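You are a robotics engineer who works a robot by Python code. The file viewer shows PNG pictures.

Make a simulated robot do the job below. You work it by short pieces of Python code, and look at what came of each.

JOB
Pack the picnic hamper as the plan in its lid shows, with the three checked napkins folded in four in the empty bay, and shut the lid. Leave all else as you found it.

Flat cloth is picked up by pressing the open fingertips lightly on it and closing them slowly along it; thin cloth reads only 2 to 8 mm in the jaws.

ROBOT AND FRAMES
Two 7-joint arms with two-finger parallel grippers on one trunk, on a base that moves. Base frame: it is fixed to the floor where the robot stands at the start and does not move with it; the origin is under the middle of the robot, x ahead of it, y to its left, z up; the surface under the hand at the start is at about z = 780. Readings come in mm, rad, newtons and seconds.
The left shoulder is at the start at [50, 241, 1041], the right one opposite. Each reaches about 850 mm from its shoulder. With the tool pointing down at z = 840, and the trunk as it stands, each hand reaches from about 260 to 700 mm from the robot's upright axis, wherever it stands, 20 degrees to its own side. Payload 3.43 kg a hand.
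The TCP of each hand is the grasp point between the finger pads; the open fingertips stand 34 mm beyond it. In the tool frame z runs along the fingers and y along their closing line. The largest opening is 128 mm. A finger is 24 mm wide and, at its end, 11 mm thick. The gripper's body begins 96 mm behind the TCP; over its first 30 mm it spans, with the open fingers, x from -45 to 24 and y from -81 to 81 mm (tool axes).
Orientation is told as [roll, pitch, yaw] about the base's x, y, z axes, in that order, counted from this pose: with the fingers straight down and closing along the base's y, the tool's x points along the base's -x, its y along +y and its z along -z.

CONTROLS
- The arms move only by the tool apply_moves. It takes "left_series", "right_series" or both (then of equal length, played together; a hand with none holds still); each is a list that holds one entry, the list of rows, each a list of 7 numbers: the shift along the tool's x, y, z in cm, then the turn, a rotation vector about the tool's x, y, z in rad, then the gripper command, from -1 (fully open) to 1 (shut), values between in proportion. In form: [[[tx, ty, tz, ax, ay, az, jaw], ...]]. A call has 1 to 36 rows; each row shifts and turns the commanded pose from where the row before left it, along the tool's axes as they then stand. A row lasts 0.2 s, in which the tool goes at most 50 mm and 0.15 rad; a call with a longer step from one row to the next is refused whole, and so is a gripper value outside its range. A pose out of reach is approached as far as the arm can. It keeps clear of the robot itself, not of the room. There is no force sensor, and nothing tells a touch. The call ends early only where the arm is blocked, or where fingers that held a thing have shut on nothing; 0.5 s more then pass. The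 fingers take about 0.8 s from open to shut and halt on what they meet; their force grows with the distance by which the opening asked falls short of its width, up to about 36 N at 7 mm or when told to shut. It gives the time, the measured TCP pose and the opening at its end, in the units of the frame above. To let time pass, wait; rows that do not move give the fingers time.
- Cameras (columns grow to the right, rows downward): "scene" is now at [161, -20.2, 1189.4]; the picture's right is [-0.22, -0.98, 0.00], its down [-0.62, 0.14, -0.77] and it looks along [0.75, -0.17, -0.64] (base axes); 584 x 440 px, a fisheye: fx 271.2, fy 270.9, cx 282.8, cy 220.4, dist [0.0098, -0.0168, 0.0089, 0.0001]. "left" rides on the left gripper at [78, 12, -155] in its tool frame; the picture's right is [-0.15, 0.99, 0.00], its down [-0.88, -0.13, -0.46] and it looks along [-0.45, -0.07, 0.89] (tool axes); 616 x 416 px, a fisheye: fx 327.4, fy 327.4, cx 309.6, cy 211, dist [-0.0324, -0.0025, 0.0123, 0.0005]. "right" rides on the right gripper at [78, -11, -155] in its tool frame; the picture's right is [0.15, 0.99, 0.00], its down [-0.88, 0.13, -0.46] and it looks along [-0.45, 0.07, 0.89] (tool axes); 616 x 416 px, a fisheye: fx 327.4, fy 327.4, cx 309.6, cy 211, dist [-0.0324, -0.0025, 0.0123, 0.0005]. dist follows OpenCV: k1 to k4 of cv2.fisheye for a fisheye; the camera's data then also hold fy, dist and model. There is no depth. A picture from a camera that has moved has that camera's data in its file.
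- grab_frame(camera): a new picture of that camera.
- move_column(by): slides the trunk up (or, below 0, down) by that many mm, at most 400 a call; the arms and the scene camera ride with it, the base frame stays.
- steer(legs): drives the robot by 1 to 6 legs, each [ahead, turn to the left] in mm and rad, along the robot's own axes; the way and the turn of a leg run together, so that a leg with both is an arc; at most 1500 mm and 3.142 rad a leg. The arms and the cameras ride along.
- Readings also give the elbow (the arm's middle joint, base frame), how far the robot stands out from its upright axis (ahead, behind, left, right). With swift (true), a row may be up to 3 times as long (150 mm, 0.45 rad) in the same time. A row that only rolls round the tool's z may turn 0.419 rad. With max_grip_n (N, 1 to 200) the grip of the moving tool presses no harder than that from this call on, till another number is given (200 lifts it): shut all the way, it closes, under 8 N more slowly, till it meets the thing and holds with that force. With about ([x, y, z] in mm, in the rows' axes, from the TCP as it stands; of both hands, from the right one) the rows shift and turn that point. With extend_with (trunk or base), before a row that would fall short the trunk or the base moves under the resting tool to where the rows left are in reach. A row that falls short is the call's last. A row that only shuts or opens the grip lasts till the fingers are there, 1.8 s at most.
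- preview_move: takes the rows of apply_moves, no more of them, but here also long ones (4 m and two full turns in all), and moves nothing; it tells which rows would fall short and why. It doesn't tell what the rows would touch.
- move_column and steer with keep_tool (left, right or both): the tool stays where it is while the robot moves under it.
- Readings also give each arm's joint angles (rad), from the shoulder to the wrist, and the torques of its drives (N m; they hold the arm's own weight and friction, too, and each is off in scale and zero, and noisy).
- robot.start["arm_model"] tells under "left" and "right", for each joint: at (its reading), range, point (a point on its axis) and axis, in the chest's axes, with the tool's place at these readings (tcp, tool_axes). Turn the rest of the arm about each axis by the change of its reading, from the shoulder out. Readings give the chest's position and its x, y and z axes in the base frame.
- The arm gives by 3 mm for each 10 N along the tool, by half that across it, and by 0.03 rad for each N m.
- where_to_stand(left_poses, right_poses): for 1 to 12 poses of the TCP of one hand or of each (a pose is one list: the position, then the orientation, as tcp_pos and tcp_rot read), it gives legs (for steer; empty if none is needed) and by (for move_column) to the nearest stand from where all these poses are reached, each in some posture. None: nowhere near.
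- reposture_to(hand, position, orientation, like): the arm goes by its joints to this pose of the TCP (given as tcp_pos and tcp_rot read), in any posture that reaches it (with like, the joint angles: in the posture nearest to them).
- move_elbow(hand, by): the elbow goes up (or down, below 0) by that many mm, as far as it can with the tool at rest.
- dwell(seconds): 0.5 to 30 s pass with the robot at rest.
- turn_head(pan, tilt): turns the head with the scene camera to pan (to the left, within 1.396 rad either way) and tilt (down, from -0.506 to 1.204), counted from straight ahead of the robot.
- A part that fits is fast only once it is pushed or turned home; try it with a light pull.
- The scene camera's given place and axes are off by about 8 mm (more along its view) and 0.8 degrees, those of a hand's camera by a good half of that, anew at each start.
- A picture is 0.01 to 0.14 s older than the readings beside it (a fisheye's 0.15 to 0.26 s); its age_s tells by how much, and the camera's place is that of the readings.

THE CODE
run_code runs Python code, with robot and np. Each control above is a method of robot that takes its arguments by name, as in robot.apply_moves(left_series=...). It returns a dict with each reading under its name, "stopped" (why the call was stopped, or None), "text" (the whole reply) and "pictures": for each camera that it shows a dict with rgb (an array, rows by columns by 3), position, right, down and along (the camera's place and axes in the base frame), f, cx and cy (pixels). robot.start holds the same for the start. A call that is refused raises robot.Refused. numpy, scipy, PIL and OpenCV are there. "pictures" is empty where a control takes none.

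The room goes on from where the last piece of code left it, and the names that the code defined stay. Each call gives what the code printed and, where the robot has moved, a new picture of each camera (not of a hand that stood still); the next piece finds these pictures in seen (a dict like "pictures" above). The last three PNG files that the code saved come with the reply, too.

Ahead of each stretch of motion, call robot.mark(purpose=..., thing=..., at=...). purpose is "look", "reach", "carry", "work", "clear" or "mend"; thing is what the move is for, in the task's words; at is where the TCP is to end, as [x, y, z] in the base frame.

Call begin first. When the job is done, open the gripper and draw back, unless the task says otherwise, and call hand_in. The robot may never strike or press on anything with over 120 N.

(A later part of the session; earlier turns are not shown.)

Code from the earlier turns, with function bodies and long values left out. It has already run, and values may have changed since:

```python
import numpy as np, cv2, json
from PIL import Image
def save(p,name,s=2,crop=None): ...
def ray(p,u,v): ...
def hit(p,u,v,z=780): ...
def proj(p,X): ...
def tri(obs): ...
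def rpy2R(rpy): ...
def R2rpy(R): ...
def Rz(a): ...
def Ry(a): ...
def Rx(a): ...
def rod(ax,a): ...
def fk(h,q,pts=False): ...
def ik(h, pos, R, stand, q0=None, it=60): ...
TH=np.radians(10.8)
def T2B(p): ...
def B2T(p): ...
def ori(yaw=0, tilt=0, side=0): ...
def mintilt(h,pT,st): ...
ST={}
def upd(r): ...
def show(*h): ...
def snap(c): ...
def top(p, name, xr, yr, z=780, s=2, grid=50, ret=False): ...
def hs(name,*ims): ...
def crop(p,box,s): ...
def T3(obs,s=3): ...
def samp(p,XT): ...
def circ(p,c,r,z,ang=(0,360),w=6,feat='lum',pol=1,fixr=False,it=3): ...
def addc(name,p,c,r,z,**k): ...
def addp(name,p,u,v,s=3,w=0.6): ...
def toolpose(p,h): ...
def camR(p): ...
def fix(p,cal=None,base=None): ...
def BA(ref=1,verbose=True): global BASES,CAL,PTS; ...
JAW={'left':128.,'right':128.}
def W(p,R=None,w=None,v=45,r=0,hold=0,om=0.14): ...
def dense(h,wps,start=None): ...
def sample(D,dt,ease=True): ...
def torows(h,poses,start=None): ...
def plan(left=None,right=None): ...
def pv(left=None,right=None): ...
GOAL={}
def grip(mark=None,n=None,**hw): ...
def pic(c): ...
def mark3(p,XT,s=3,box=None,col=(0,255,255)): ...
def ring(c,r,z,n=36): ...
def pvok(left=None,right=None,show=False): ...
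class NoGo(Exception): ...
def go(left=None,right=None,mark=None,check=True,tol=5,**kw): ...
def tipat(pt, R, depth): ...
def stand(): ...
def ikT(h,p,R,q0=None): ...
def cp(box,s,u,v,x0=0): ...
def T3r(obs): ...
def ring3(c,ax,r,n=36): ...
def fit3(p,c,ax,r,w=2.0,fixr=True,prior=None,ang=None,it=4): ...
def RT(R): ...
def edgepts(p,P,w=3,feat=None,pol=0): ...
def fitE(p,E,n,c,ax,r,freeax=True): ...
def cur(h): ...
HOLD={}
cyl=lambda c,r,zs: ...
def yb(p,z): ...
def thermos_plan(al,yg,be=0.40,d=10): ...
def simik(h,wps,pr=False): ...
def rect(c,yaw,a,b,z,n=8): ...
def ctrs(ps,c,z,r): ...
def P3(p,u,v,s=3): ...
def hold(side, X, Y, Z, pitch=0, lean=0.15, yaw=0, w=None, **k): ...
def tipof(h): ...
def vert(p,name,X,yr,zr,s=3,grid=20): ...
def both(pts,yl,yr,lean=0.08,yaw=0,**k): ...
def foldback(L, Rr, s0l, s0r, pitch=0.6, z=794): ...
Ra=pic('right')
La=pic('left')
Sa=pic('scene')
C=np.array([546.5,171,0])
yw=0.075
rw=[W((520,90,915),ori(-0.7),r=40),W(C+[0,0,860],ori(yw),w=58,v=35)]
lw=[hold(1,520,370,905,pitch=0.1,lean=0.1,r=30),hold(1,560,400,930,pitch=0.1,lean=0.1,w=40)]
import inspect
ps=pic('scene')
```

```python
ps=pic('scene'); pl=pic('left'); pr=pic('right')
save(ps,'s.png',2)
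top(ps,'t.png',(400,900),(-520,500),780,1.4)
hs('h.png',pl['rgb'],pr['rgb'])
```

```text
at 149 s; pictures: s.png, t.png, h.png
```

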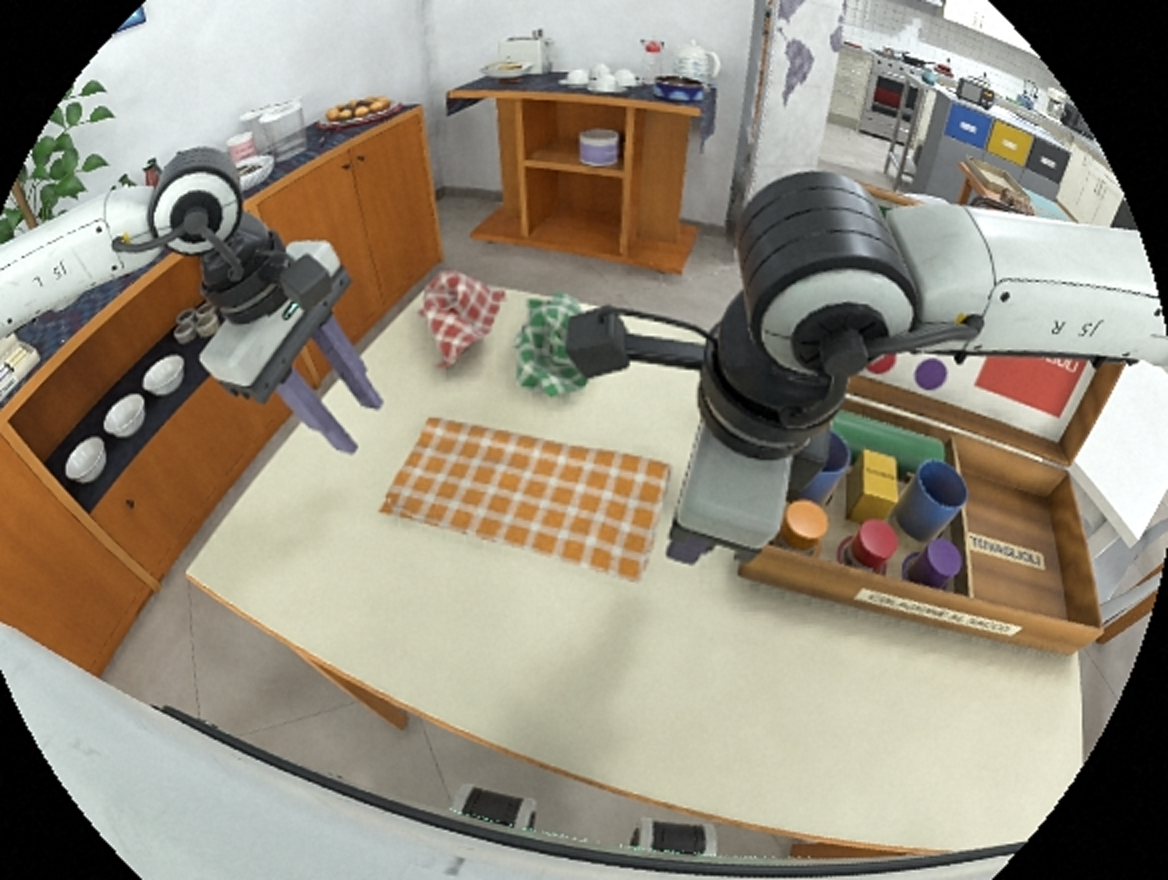

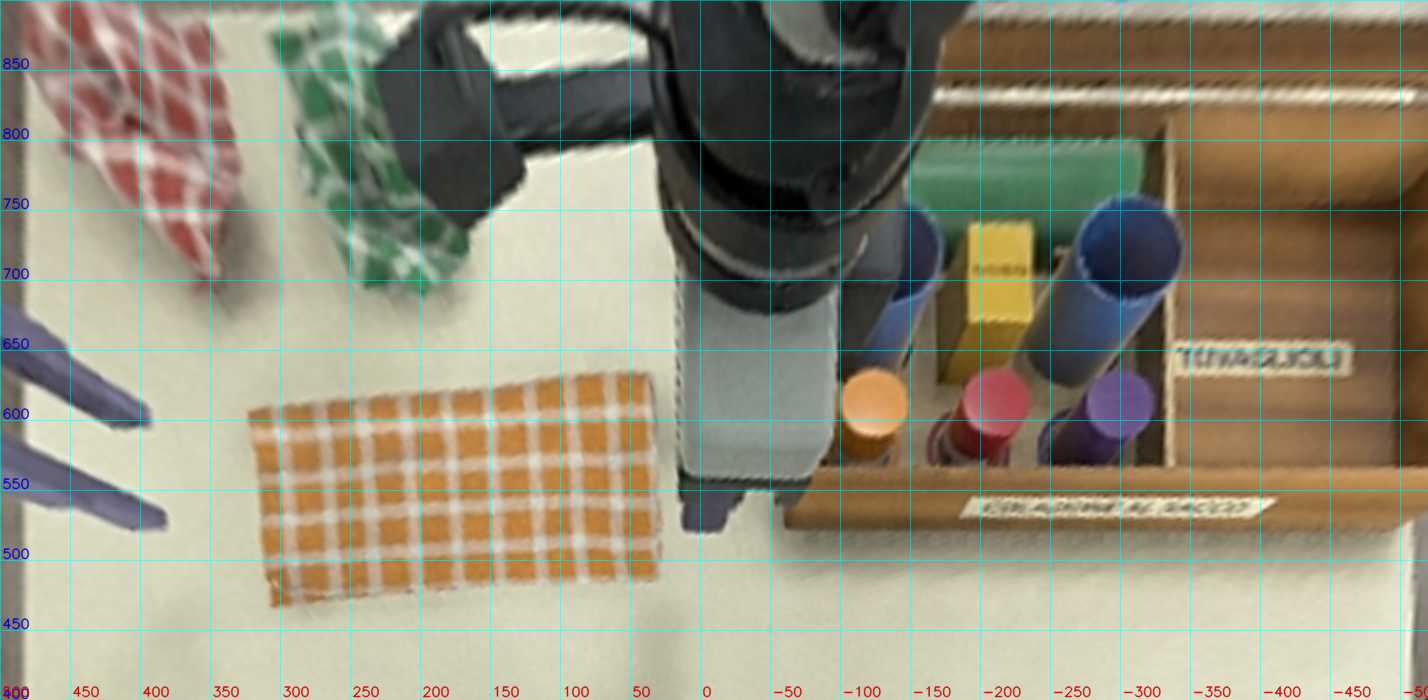

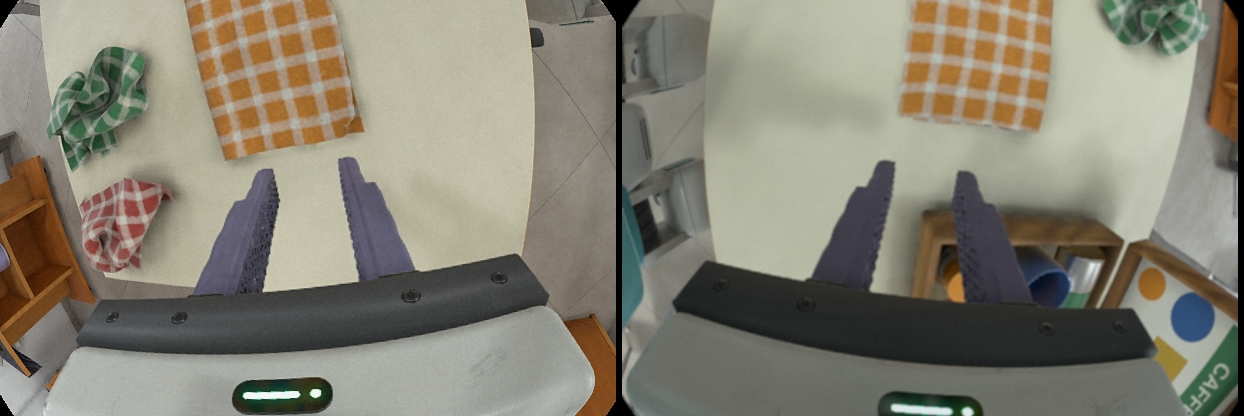

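```python
C=np.array([546.5,171,0]); yw=0.075
rw=[W((520,90,905),ori(-0.7),r=40),W(C+[0,0,832],ori(yw),w=58,v=35)]
lw=[hold(1,520,375,905,pitch=0.1,lean=0.1,r=30),hold(1,560,410,930,pitch=0.1,lean=0.1,w=40)]
go(left=lw,right=rw,mark=('reach','orange napkin'))
show()
print(ST['right_joint_torques'] if 'right_joint_torques' in ST else [k for k in ST])
```

```text
left at [557.   413.25 963.7 ] err [ 0.38 -0.15  0.04] rot err [0.3 0.3 0.1] w 40.2 q [ 2.04  1.01 -1.95  1.46 -1.26  1.51 -1.32] t 151.9
right at [546.68 171.3  832.  ] err [0.18 0.3  0.  ] rot err [0.1 0.3 0.2] w 56.9 q [ 1.58 -0.26 -1.72  0.96 -1.47  1.45 -1.85] t 151.9
left T [557.   413.25 963.7 ] z [ 0.1  -0.09 -0.99] y [-1.  -0.  -0.1] w 40.2 q [2.04, 1.007, -1.95, 1.459, -1.262, 1.508, -1.323] elb [ 240.39  491.66 1177.  ]
right T [546.68 171.3  832.  ] z [-0.  0. -1.] y [-0.08  1.    0.  ] w 56.9 q [1.583, -0.255, -1.723, 0.965, -1.468, 1.45, -1.85] elb [ 469.39 -117.03 1102.  ]
stop None t 151.9 robot [108.7, -8.8, 0.343] chest [109.0, -8.9, 1101.8]
['stopped', 'time', 'left_tcp_pos', 'left_tcp_rot', 'left_grip_width', 'left_joint angles', 'left_joint torques', 'left_elbow', 'right_tcp_pos', 'right_tcp_rot', 'right_grip_width', 'right_joint angles', 'right_joint torques', 'right_elbow', 'trunk travel left (down, up)', 'robot x, y, heading', 'stands out', 'chest position', 'chest axes', 'head pan, tilt', 'arm_model', 'taken', "left joints allow a turn about the tool's z of", 'left hand out of reach, approached as far as the arm can', "right joints allow a turn about the tool's z of"]
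at 152 s; pictures: scene, right, left
```

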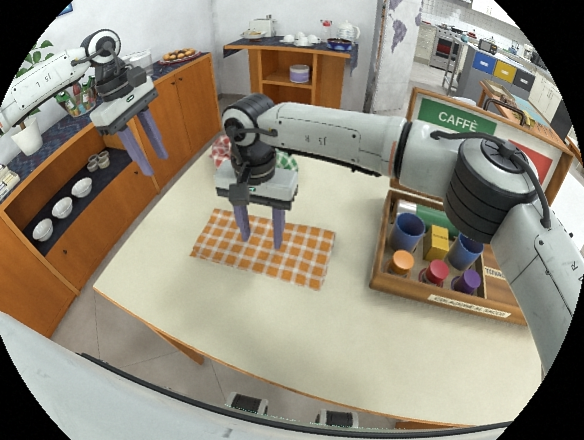

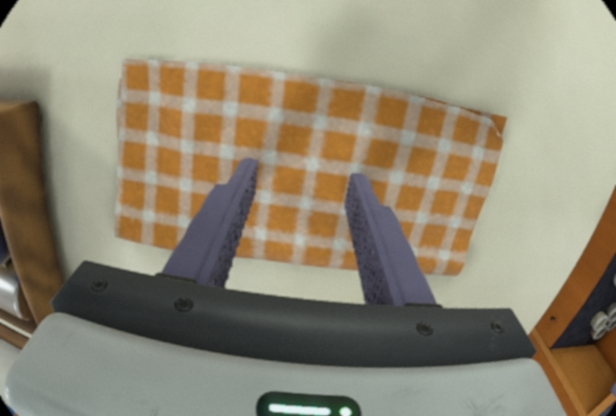

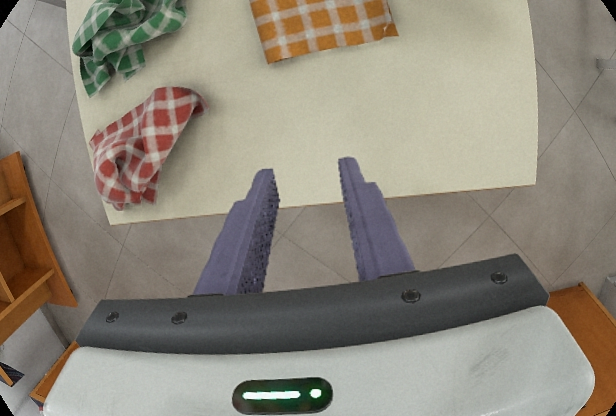

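```python
PL1=pic('left')
t0=np.array(ST['right_joint torques'])
go(right=[W(C+[0,0,815],ori(yw),v=10)],mark=('reach','orange napkin'))
t1=np.array(ST['right_joint torques']); print(t0,t1,t1-t0)
pr=pic('right'); save(pr,'r.png',2)
```

```text
right at [546.3  170.35 815.6 ] err [-0.2  -0.65  0.6 ] rot err [-0.  -0.3 -0.2] w 56.9 q [ 1.56 -0.26 -1.74  0.97 -1.49  1.42 -1.83] t 152.7
[16.06  0.36  4.84  0.13 -0.07 -0.04  0.03] [14.12 -0.16  4.62  0.44  0.12  0.11 -0.07] [-1.94 -0.52 -0.22  0.31  0.19  0.15 -0.1 ]
at 153 s; pictures: scene, right, r.png
```

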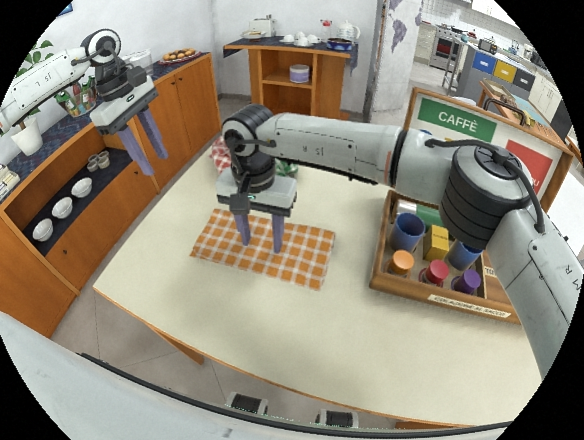

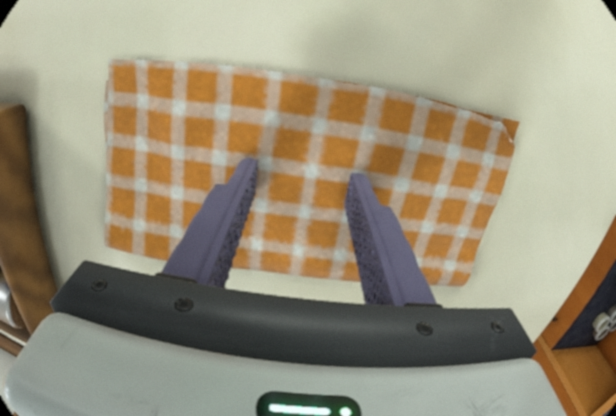

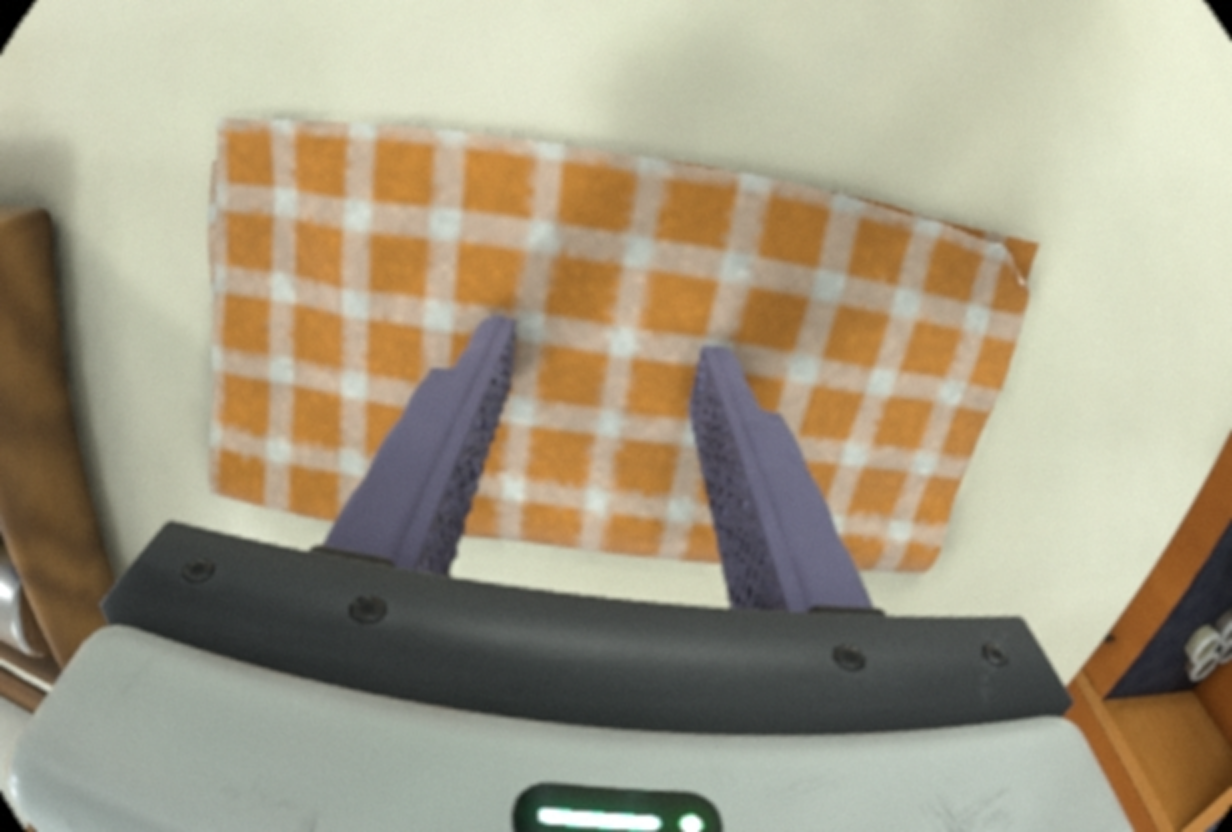

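```python
def slowclose(h,w0,dz=1.0,n=9,mark=None):
    ws=np.linspace(w0,0,n+1)[1:]
    rows=[[0,0,dz/10/n,0,0,0,float(1-2*w/128)] for w in ws]+[[0,0,0,0,0,0,1.0]]
    if mark: robot.mark(purpose=mark[0],thing=mark[1],at=ST[h+'_tcp_pos'])
    r=upd(robot.apply_moves(**{h+'_series':[rows]}))
    JAW[h]=0
    GOAL[h]=(GOAL[h][0]+dz*(Rz(-TH)@GOAL[h][1][:,2]),GOAL[h][1])
    print(h,'w',ST[h+'_grip_width'],cur(h)[0],r['stopped'],ST[h+'_joint torques'],ST['time'])
print(GOAL['right'])
slowclose('right',56,mark=('work','orange napkin'))
pr=pic('right'); save(pr,'r.png',2)
```

```text
(array([546.5, 171. , 815. ]), array([[-0.97, -0.26, -0.  ],
       [-0.26,  0.97, -0.  ],
       [ 0.  ,  0.  , -1.  ]]), 58.0)
right w 3.1 [546.78 170.77 815.7 ] None [14.52, -0.25, 4.08, -0.04, -0.02, 0.12, 0.01] 155.8
at 156 s; pictures: scene, right, r.png
```

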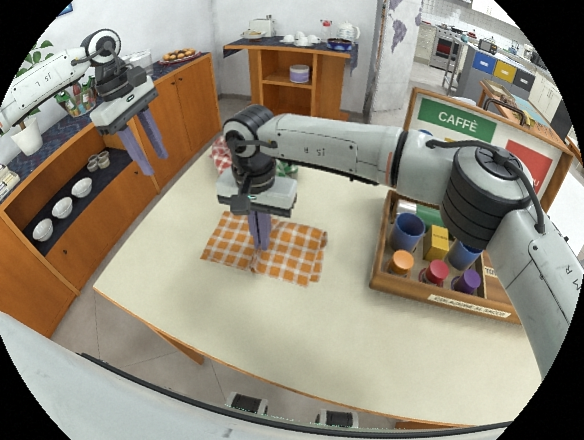

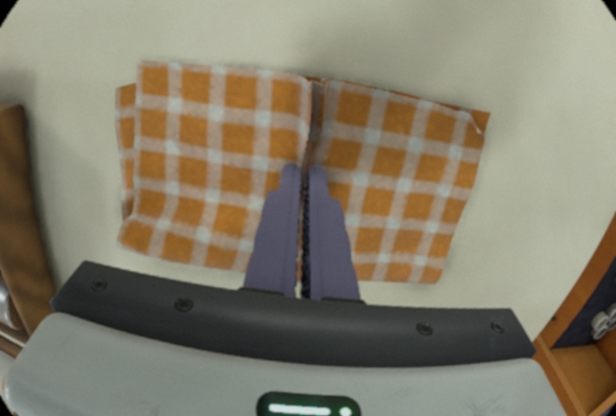

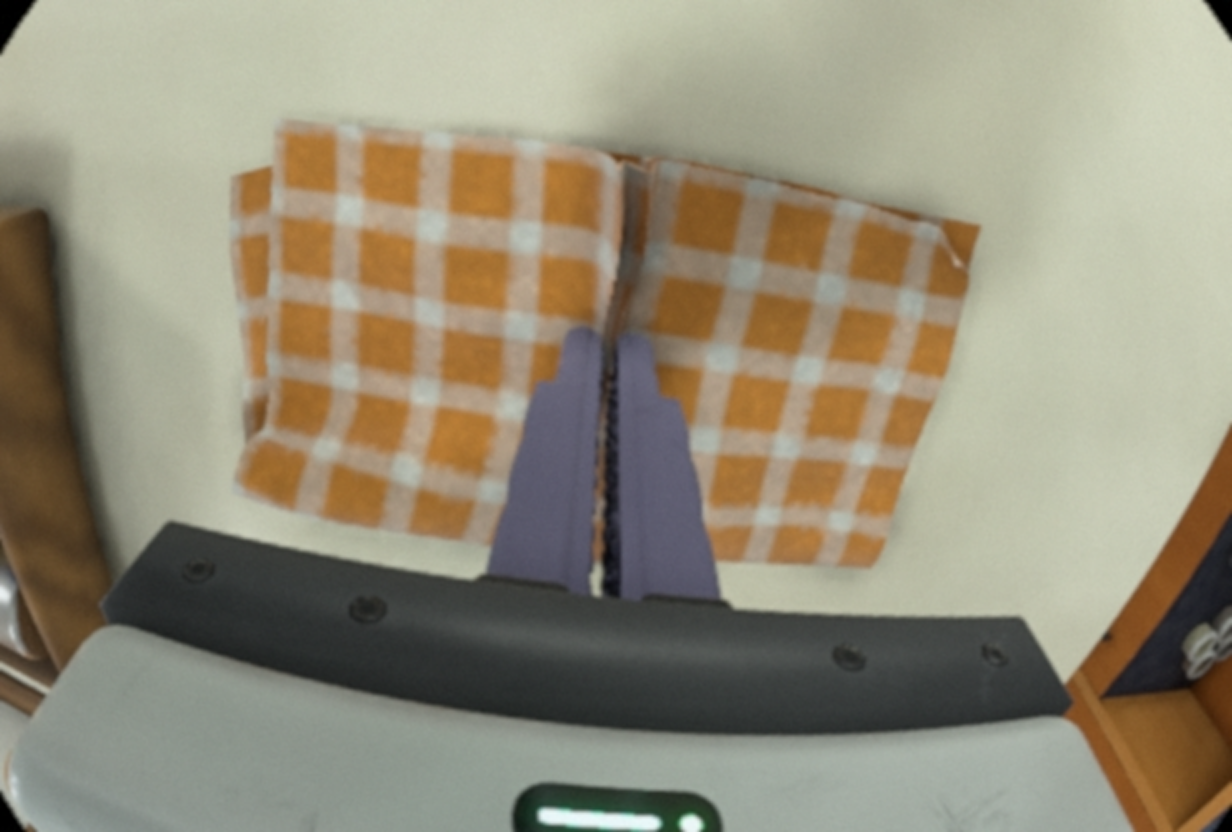

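```python
ps=pic('scene'); pr=pic('right'); pl=pic('left')
a=top(pr,None,(440,660),(0,340),783,3,grid=20,ret=True)[1]
b=top(ps,None,(440,660),(0,340),783,3,grid=20,ret=True)[1]
Image.fromarray(np.vstack([a,b])).save('t.png')
hs('h.png',crop(ps,(190,190,340,300),6))
hs('l.png',crop(pl,(200,0,450,100),4))
Image.fromarray(crop(pr,(260,60,360,200),7)).save('l.png') if isinstance(crop(pr,(260,60,360,200),7),np.ndarray) else crop(pr,(260,60,360,200),7).save('l.png')
```

```text
at 156 s; pictures: t.png, h.png, l.png
```

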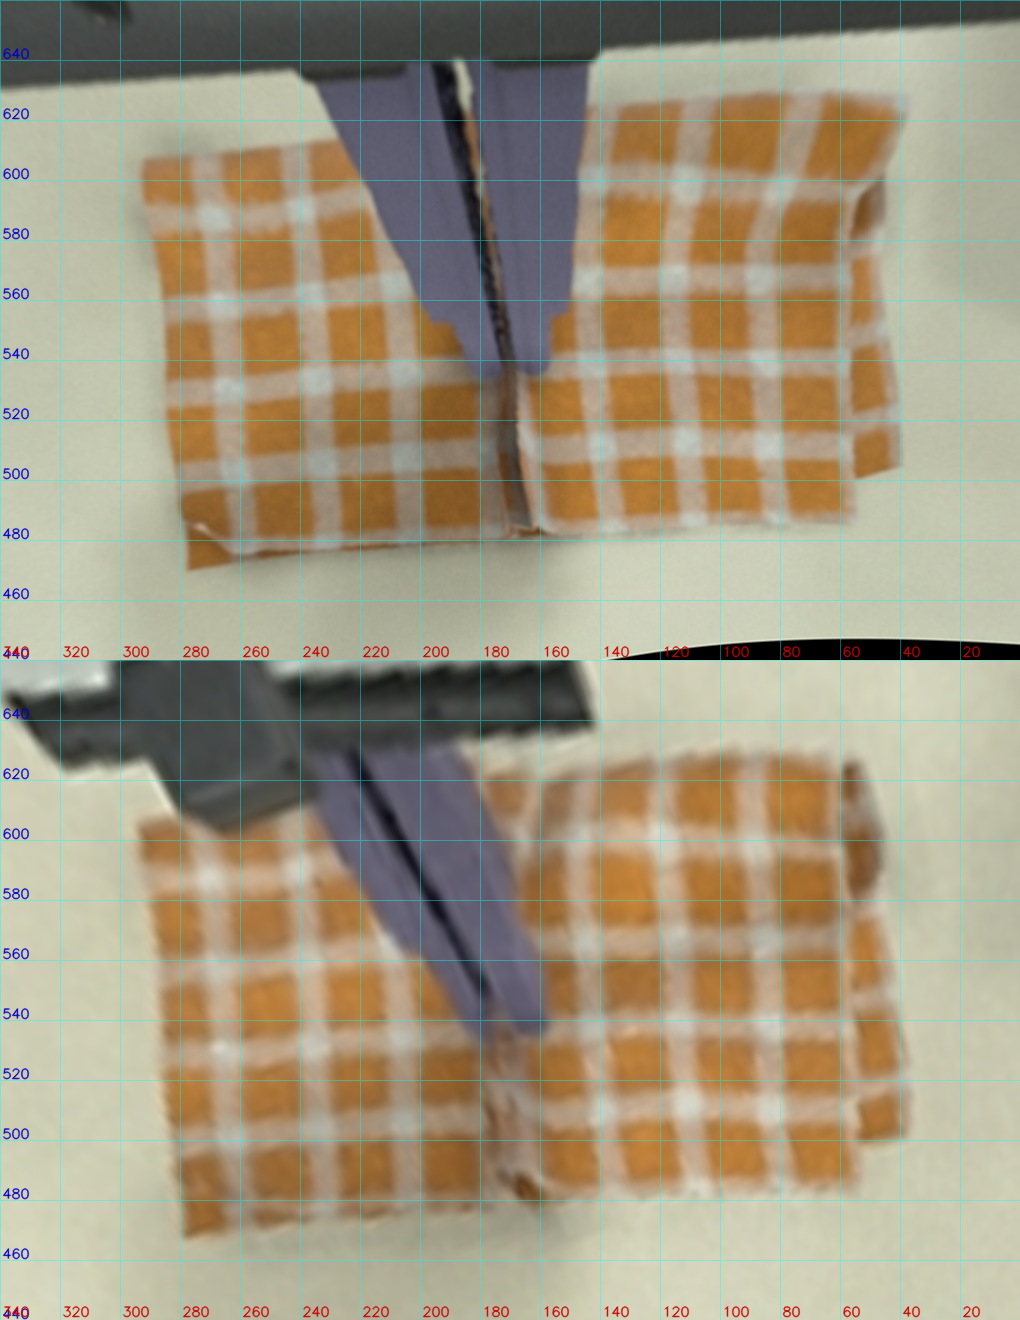

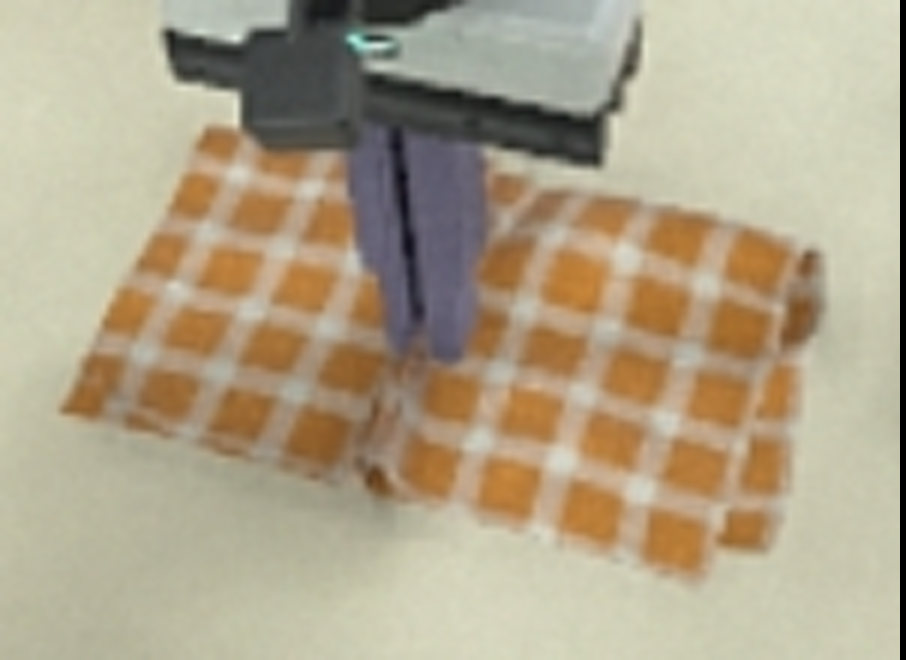

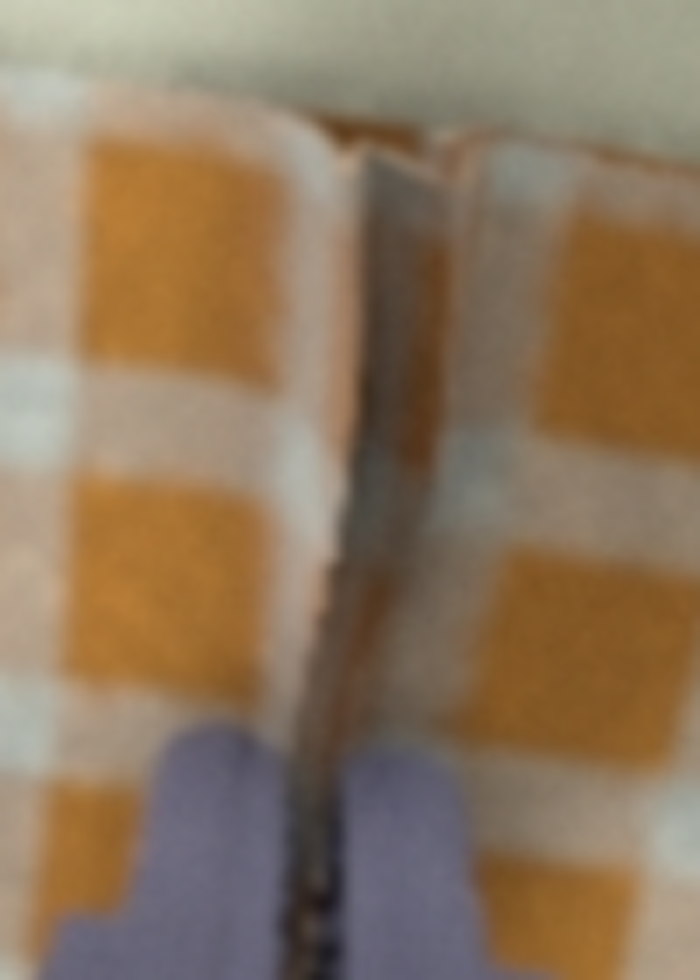

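```python
HOLD['right']=False
go(right=[W(C+[0,0,845],ori(yw),v=12)],mark=('work','orange napkin'))
ps=pic('scene'); pr=pic('right'); pl=pic('left')
hs('h.png',crop(ps,(190,180,340,300),6))
save(pr,'r.png',2)
```

```text
right at [546.02 171.02 843.9 ] err [-0.48  0.02 -1.1 ] rot err [-0.5 -0.1 -0.3] w 3.1 q [ 1.61 -0.26 -1.71  0.97 -1.46  1.47 -1.84] t 156.9
at 157 s; pictures: scene, right, h.png, r.png
```

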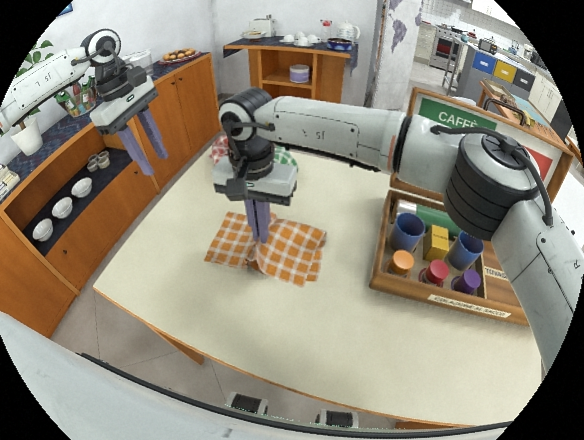

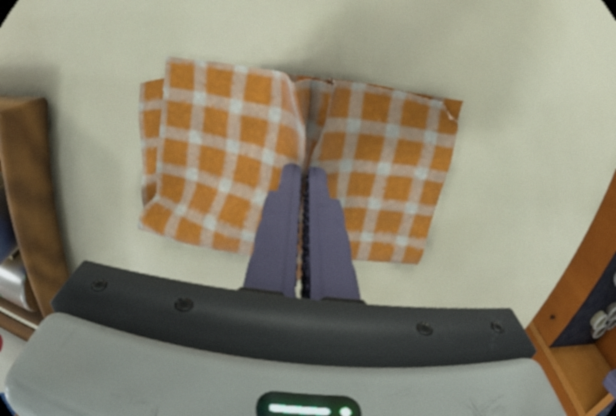

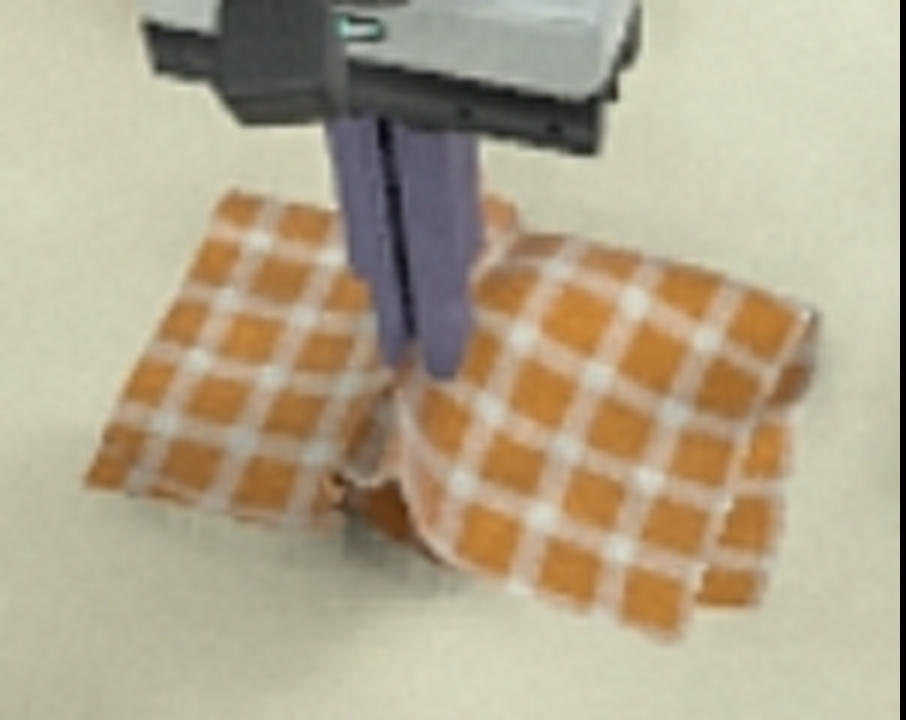

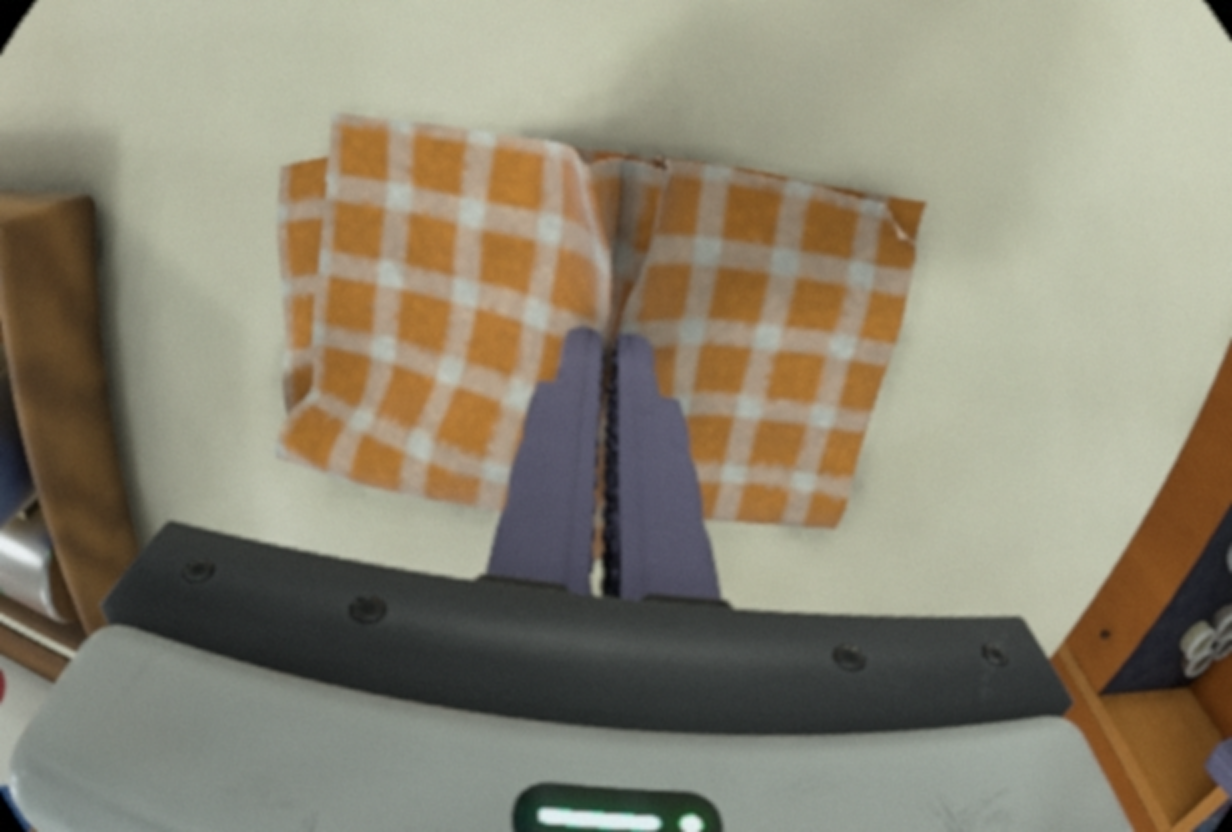

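```python
go(right=[W(C+[0,0,885],ori(yw),v=15)],mark=('work','orange napkin'))
ps=pic('scene'); pr=pic('right'); pl=pic('left')
hs('h.png',crop(ps,(190,170,340,300),6))
save(pr,'r.png',2)
```

```text
right at [547.12 170.91 885.3 ] err [ 0.62 -0.09  0.3 ] rot err [-0.   0.1  0.3] w 3.1 q [ 1.67 -0.25 -1.66  0.97 -1.42  1.53 -1.85] t 158.1
at 158 s; pictures: scene, right, h.png, r.png
```

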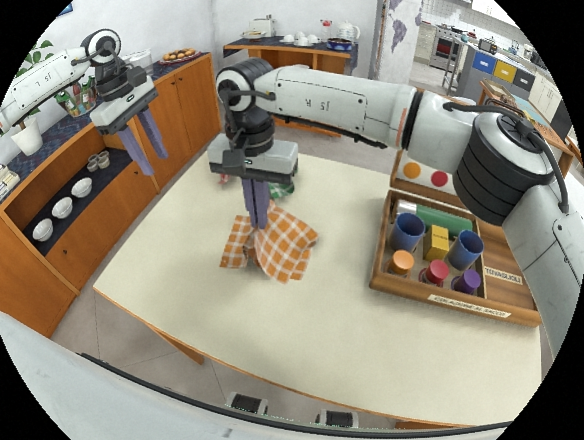

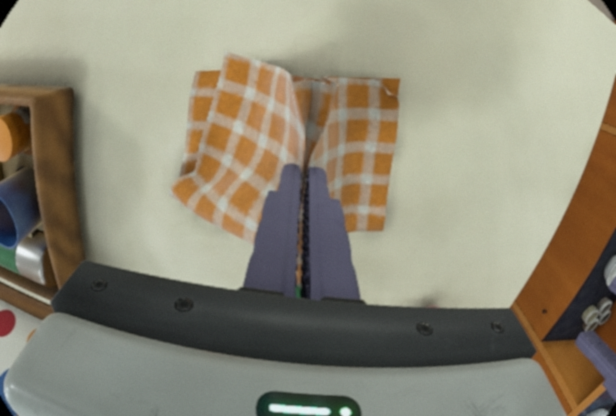

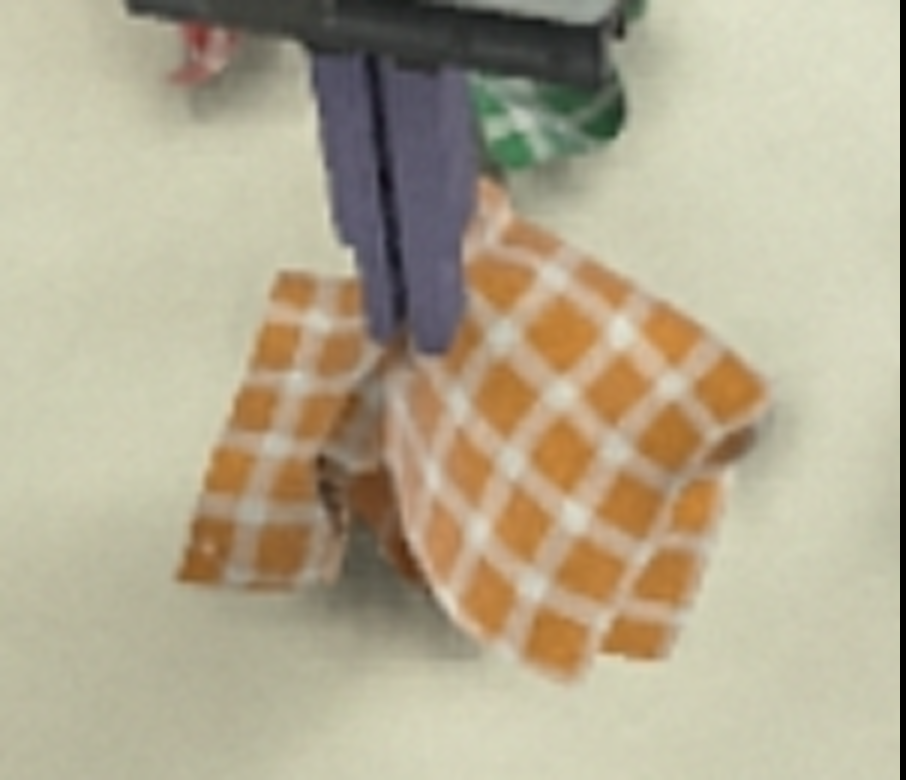

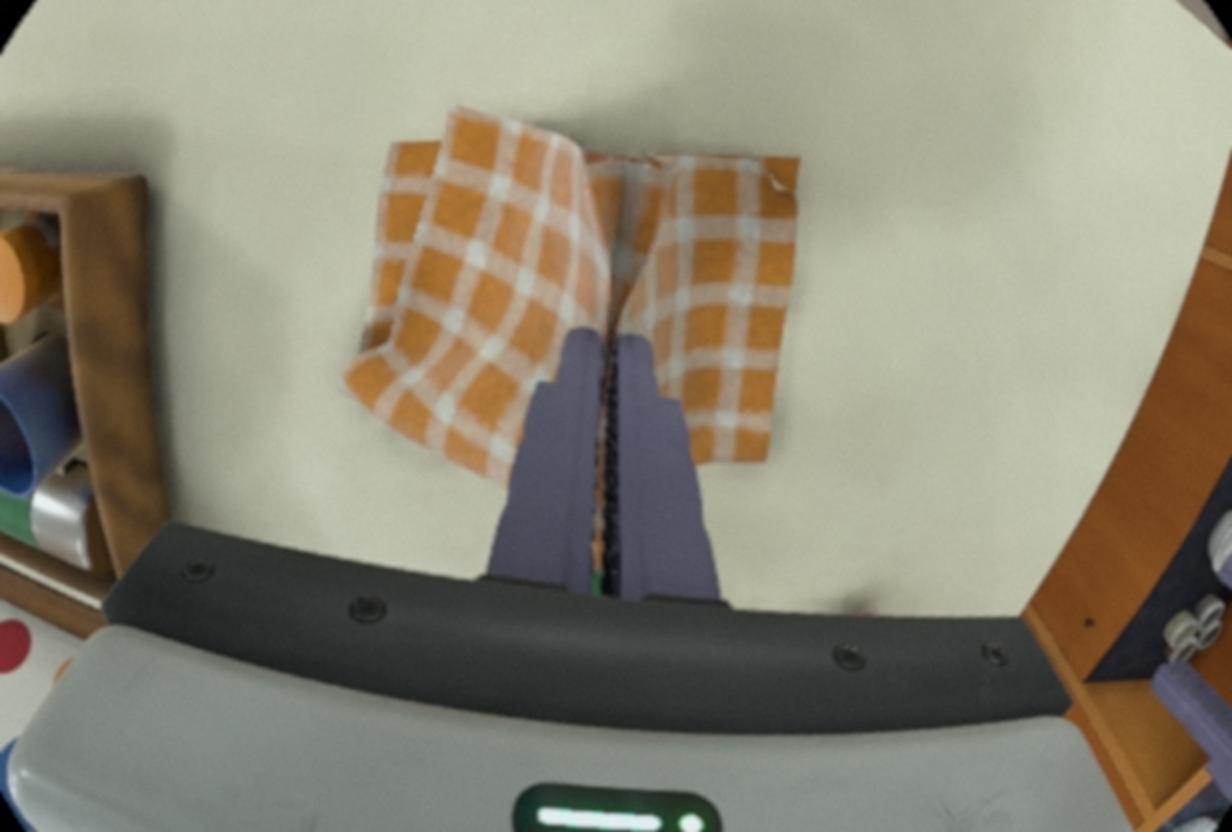

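```python
go(right=[W(C+[0,0,930],ori(yw),v=18,r=20),W((520,140,985),ori(yw),v=20)],mark=('carry','orange napkin'))
ps=pic('scene'); pr=pic('right'); pl=pic('left')
save(pr,'r.png',2)
```

```text
right at [519.63 138.89 984.6 ] err [-0.37 -1.11 -0.4 ] rot err [-0.   0.1  0.2] w 3.1 q [ 1.86 -0.12 -1.56  1.18 -1.3   1.66 -1.74] t 160.1
at 161 s; pictures: scene, right, r.png
```

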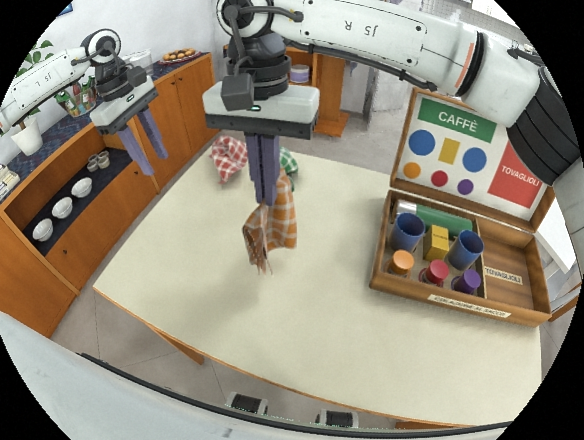

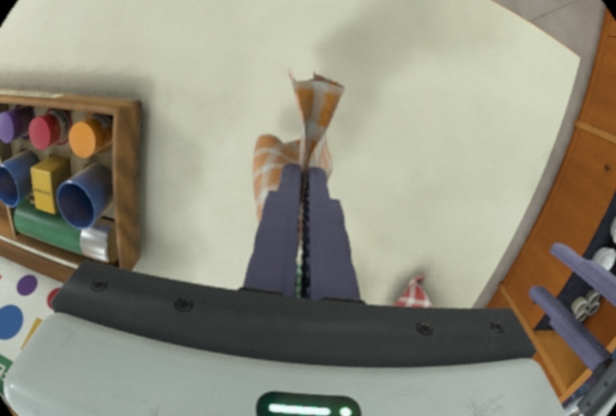

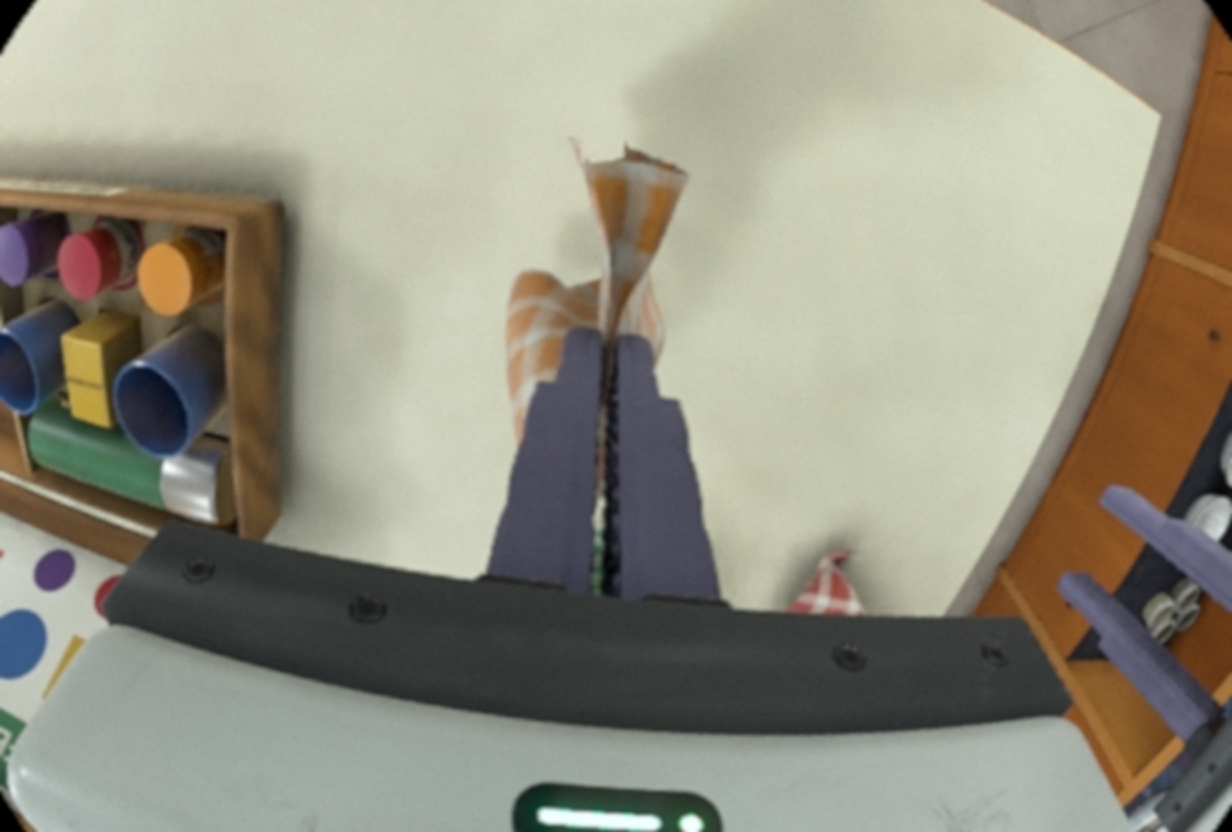

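```python
ps=pic('scene'); pr=pic('right'); pl=pic('left')
hs('h.png',crop(ps,(190,130,350,290),6))
save(pl,'l.png',2); save(pr,'r.png',2)
```

```text
at 162 s; pictures: h.png, l.png, r.png
```

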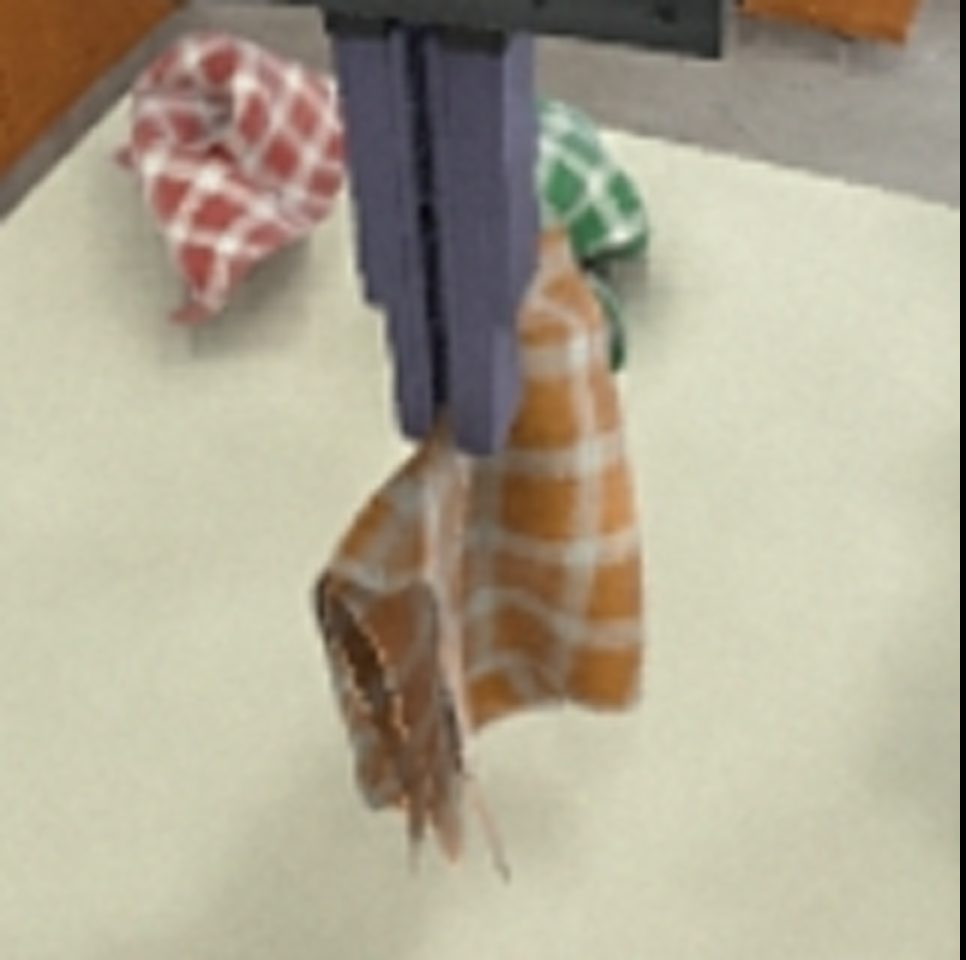

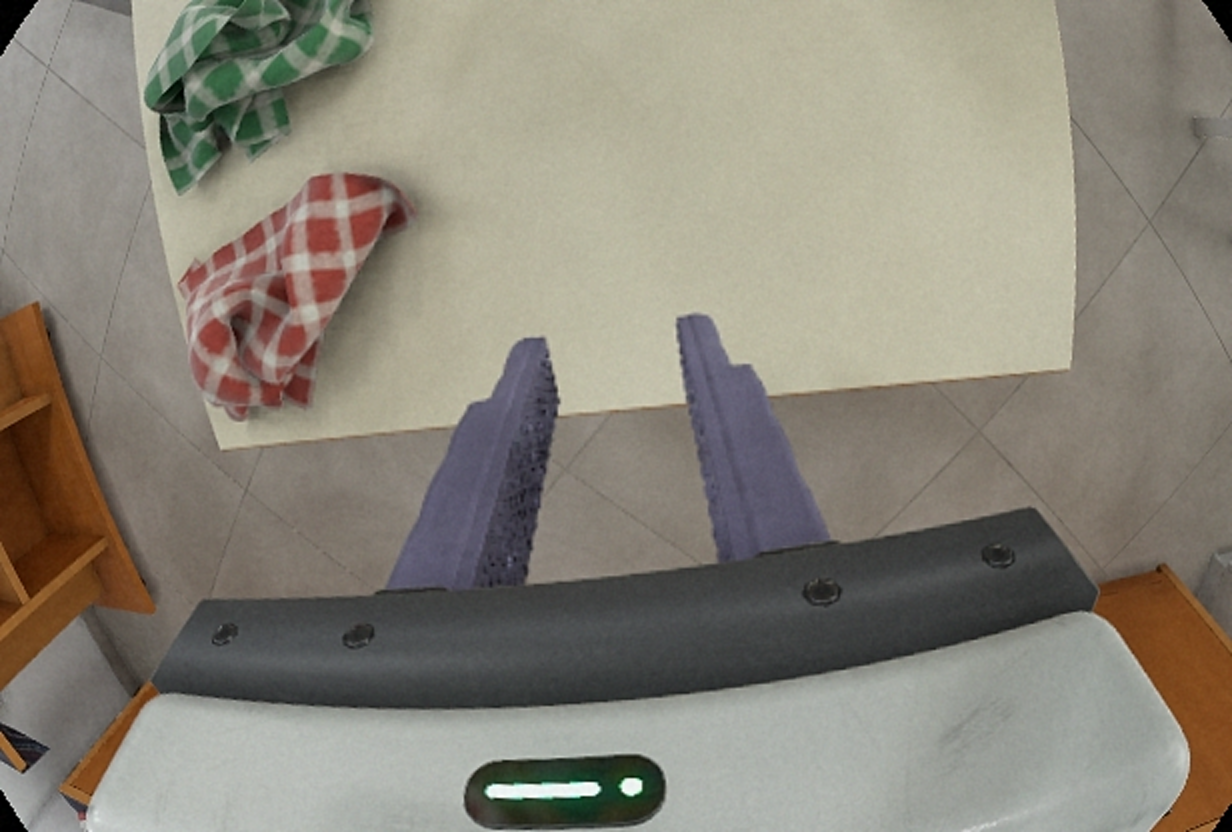

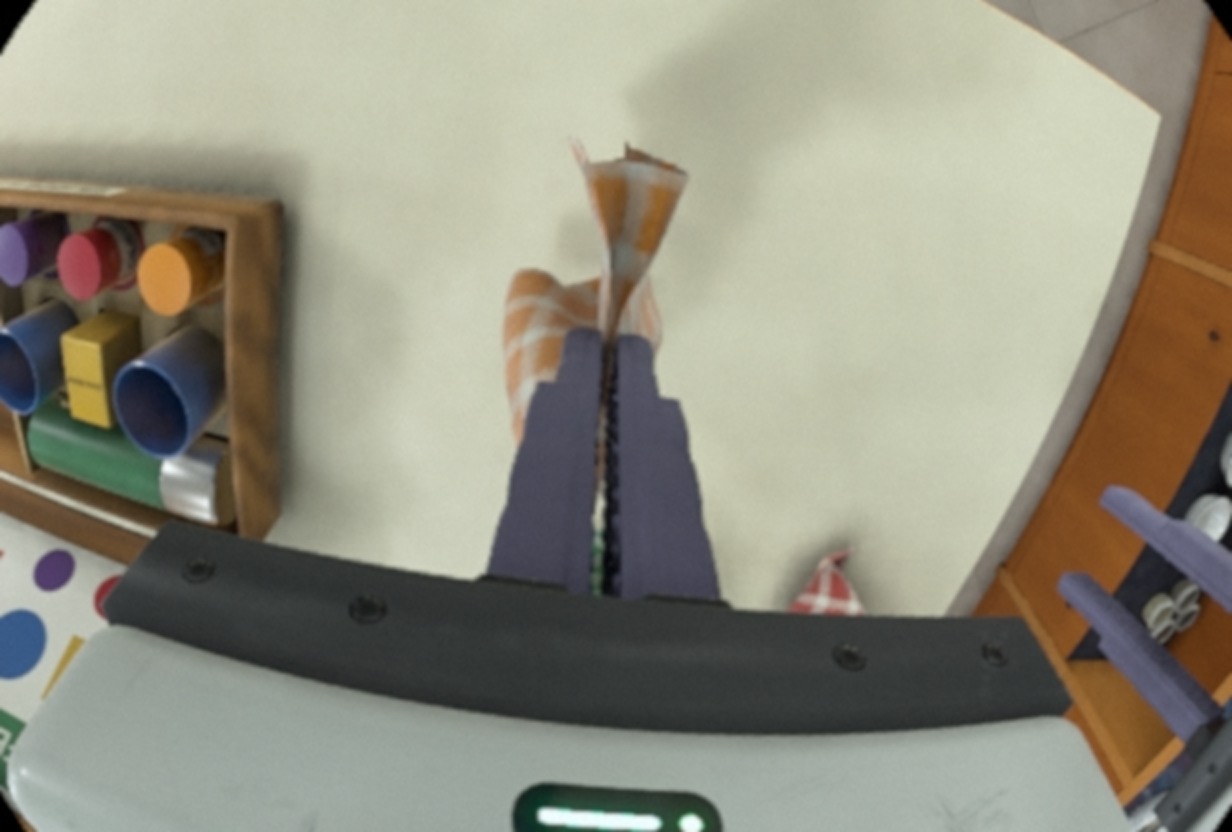

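```python
rw=[W((535,0,1055),ori(-0.5),r=60,v=35),
    hold(-1,610,-260,1030,pitch=0.35,lean=0.0,yaw=0.25,r=60,v=35),
    hold(-1,680,-392,1000,pitch=0.65,lean=0.0,r=30,v=25),
    hold(-1,700,-392,950,pitch=0.7,lean=0.0,v=15)]
print(pvok(None,rw))
go(right=rw,mark=('carry','orange napkin'))
show()
```

```text
True
right at [ 676.58 -391.72  973.7 ] err [-1.51  0.28 -2.3 ] rot err [ 0.4 -0.1 -0.2] w 3.1 q [ 1.8   1.52 -1.64  2.01 -1.93  1.16 -0.84] t 166.5
left T [556.88 413.17 963.7 ] z [ 0.1  -0.09 -0.99] y [-1.  -0.  -0.1] w 40.2 q [2.04, 1.009, -1.95, 1.463, -1.264, 1.506, -1.321] elb [ 239.4   491.85 1177.  ]
right T [ 676.58 -391.72  973.7 ] z [ 0.65  0.   -0.76] y [ 0.76 -0.01  0.65] w 3.1 q [1.801, 1.517, -1.637, 2.012, -1.934, 1.161, -0.841] elb [ 277.19 -558.84 1109.  ]
stop None t 166.5 robot [108.7, -8.8, 0.343] chest [109.1, -9.0, 1102.0]
at 167 s; pictures: scene, right
```

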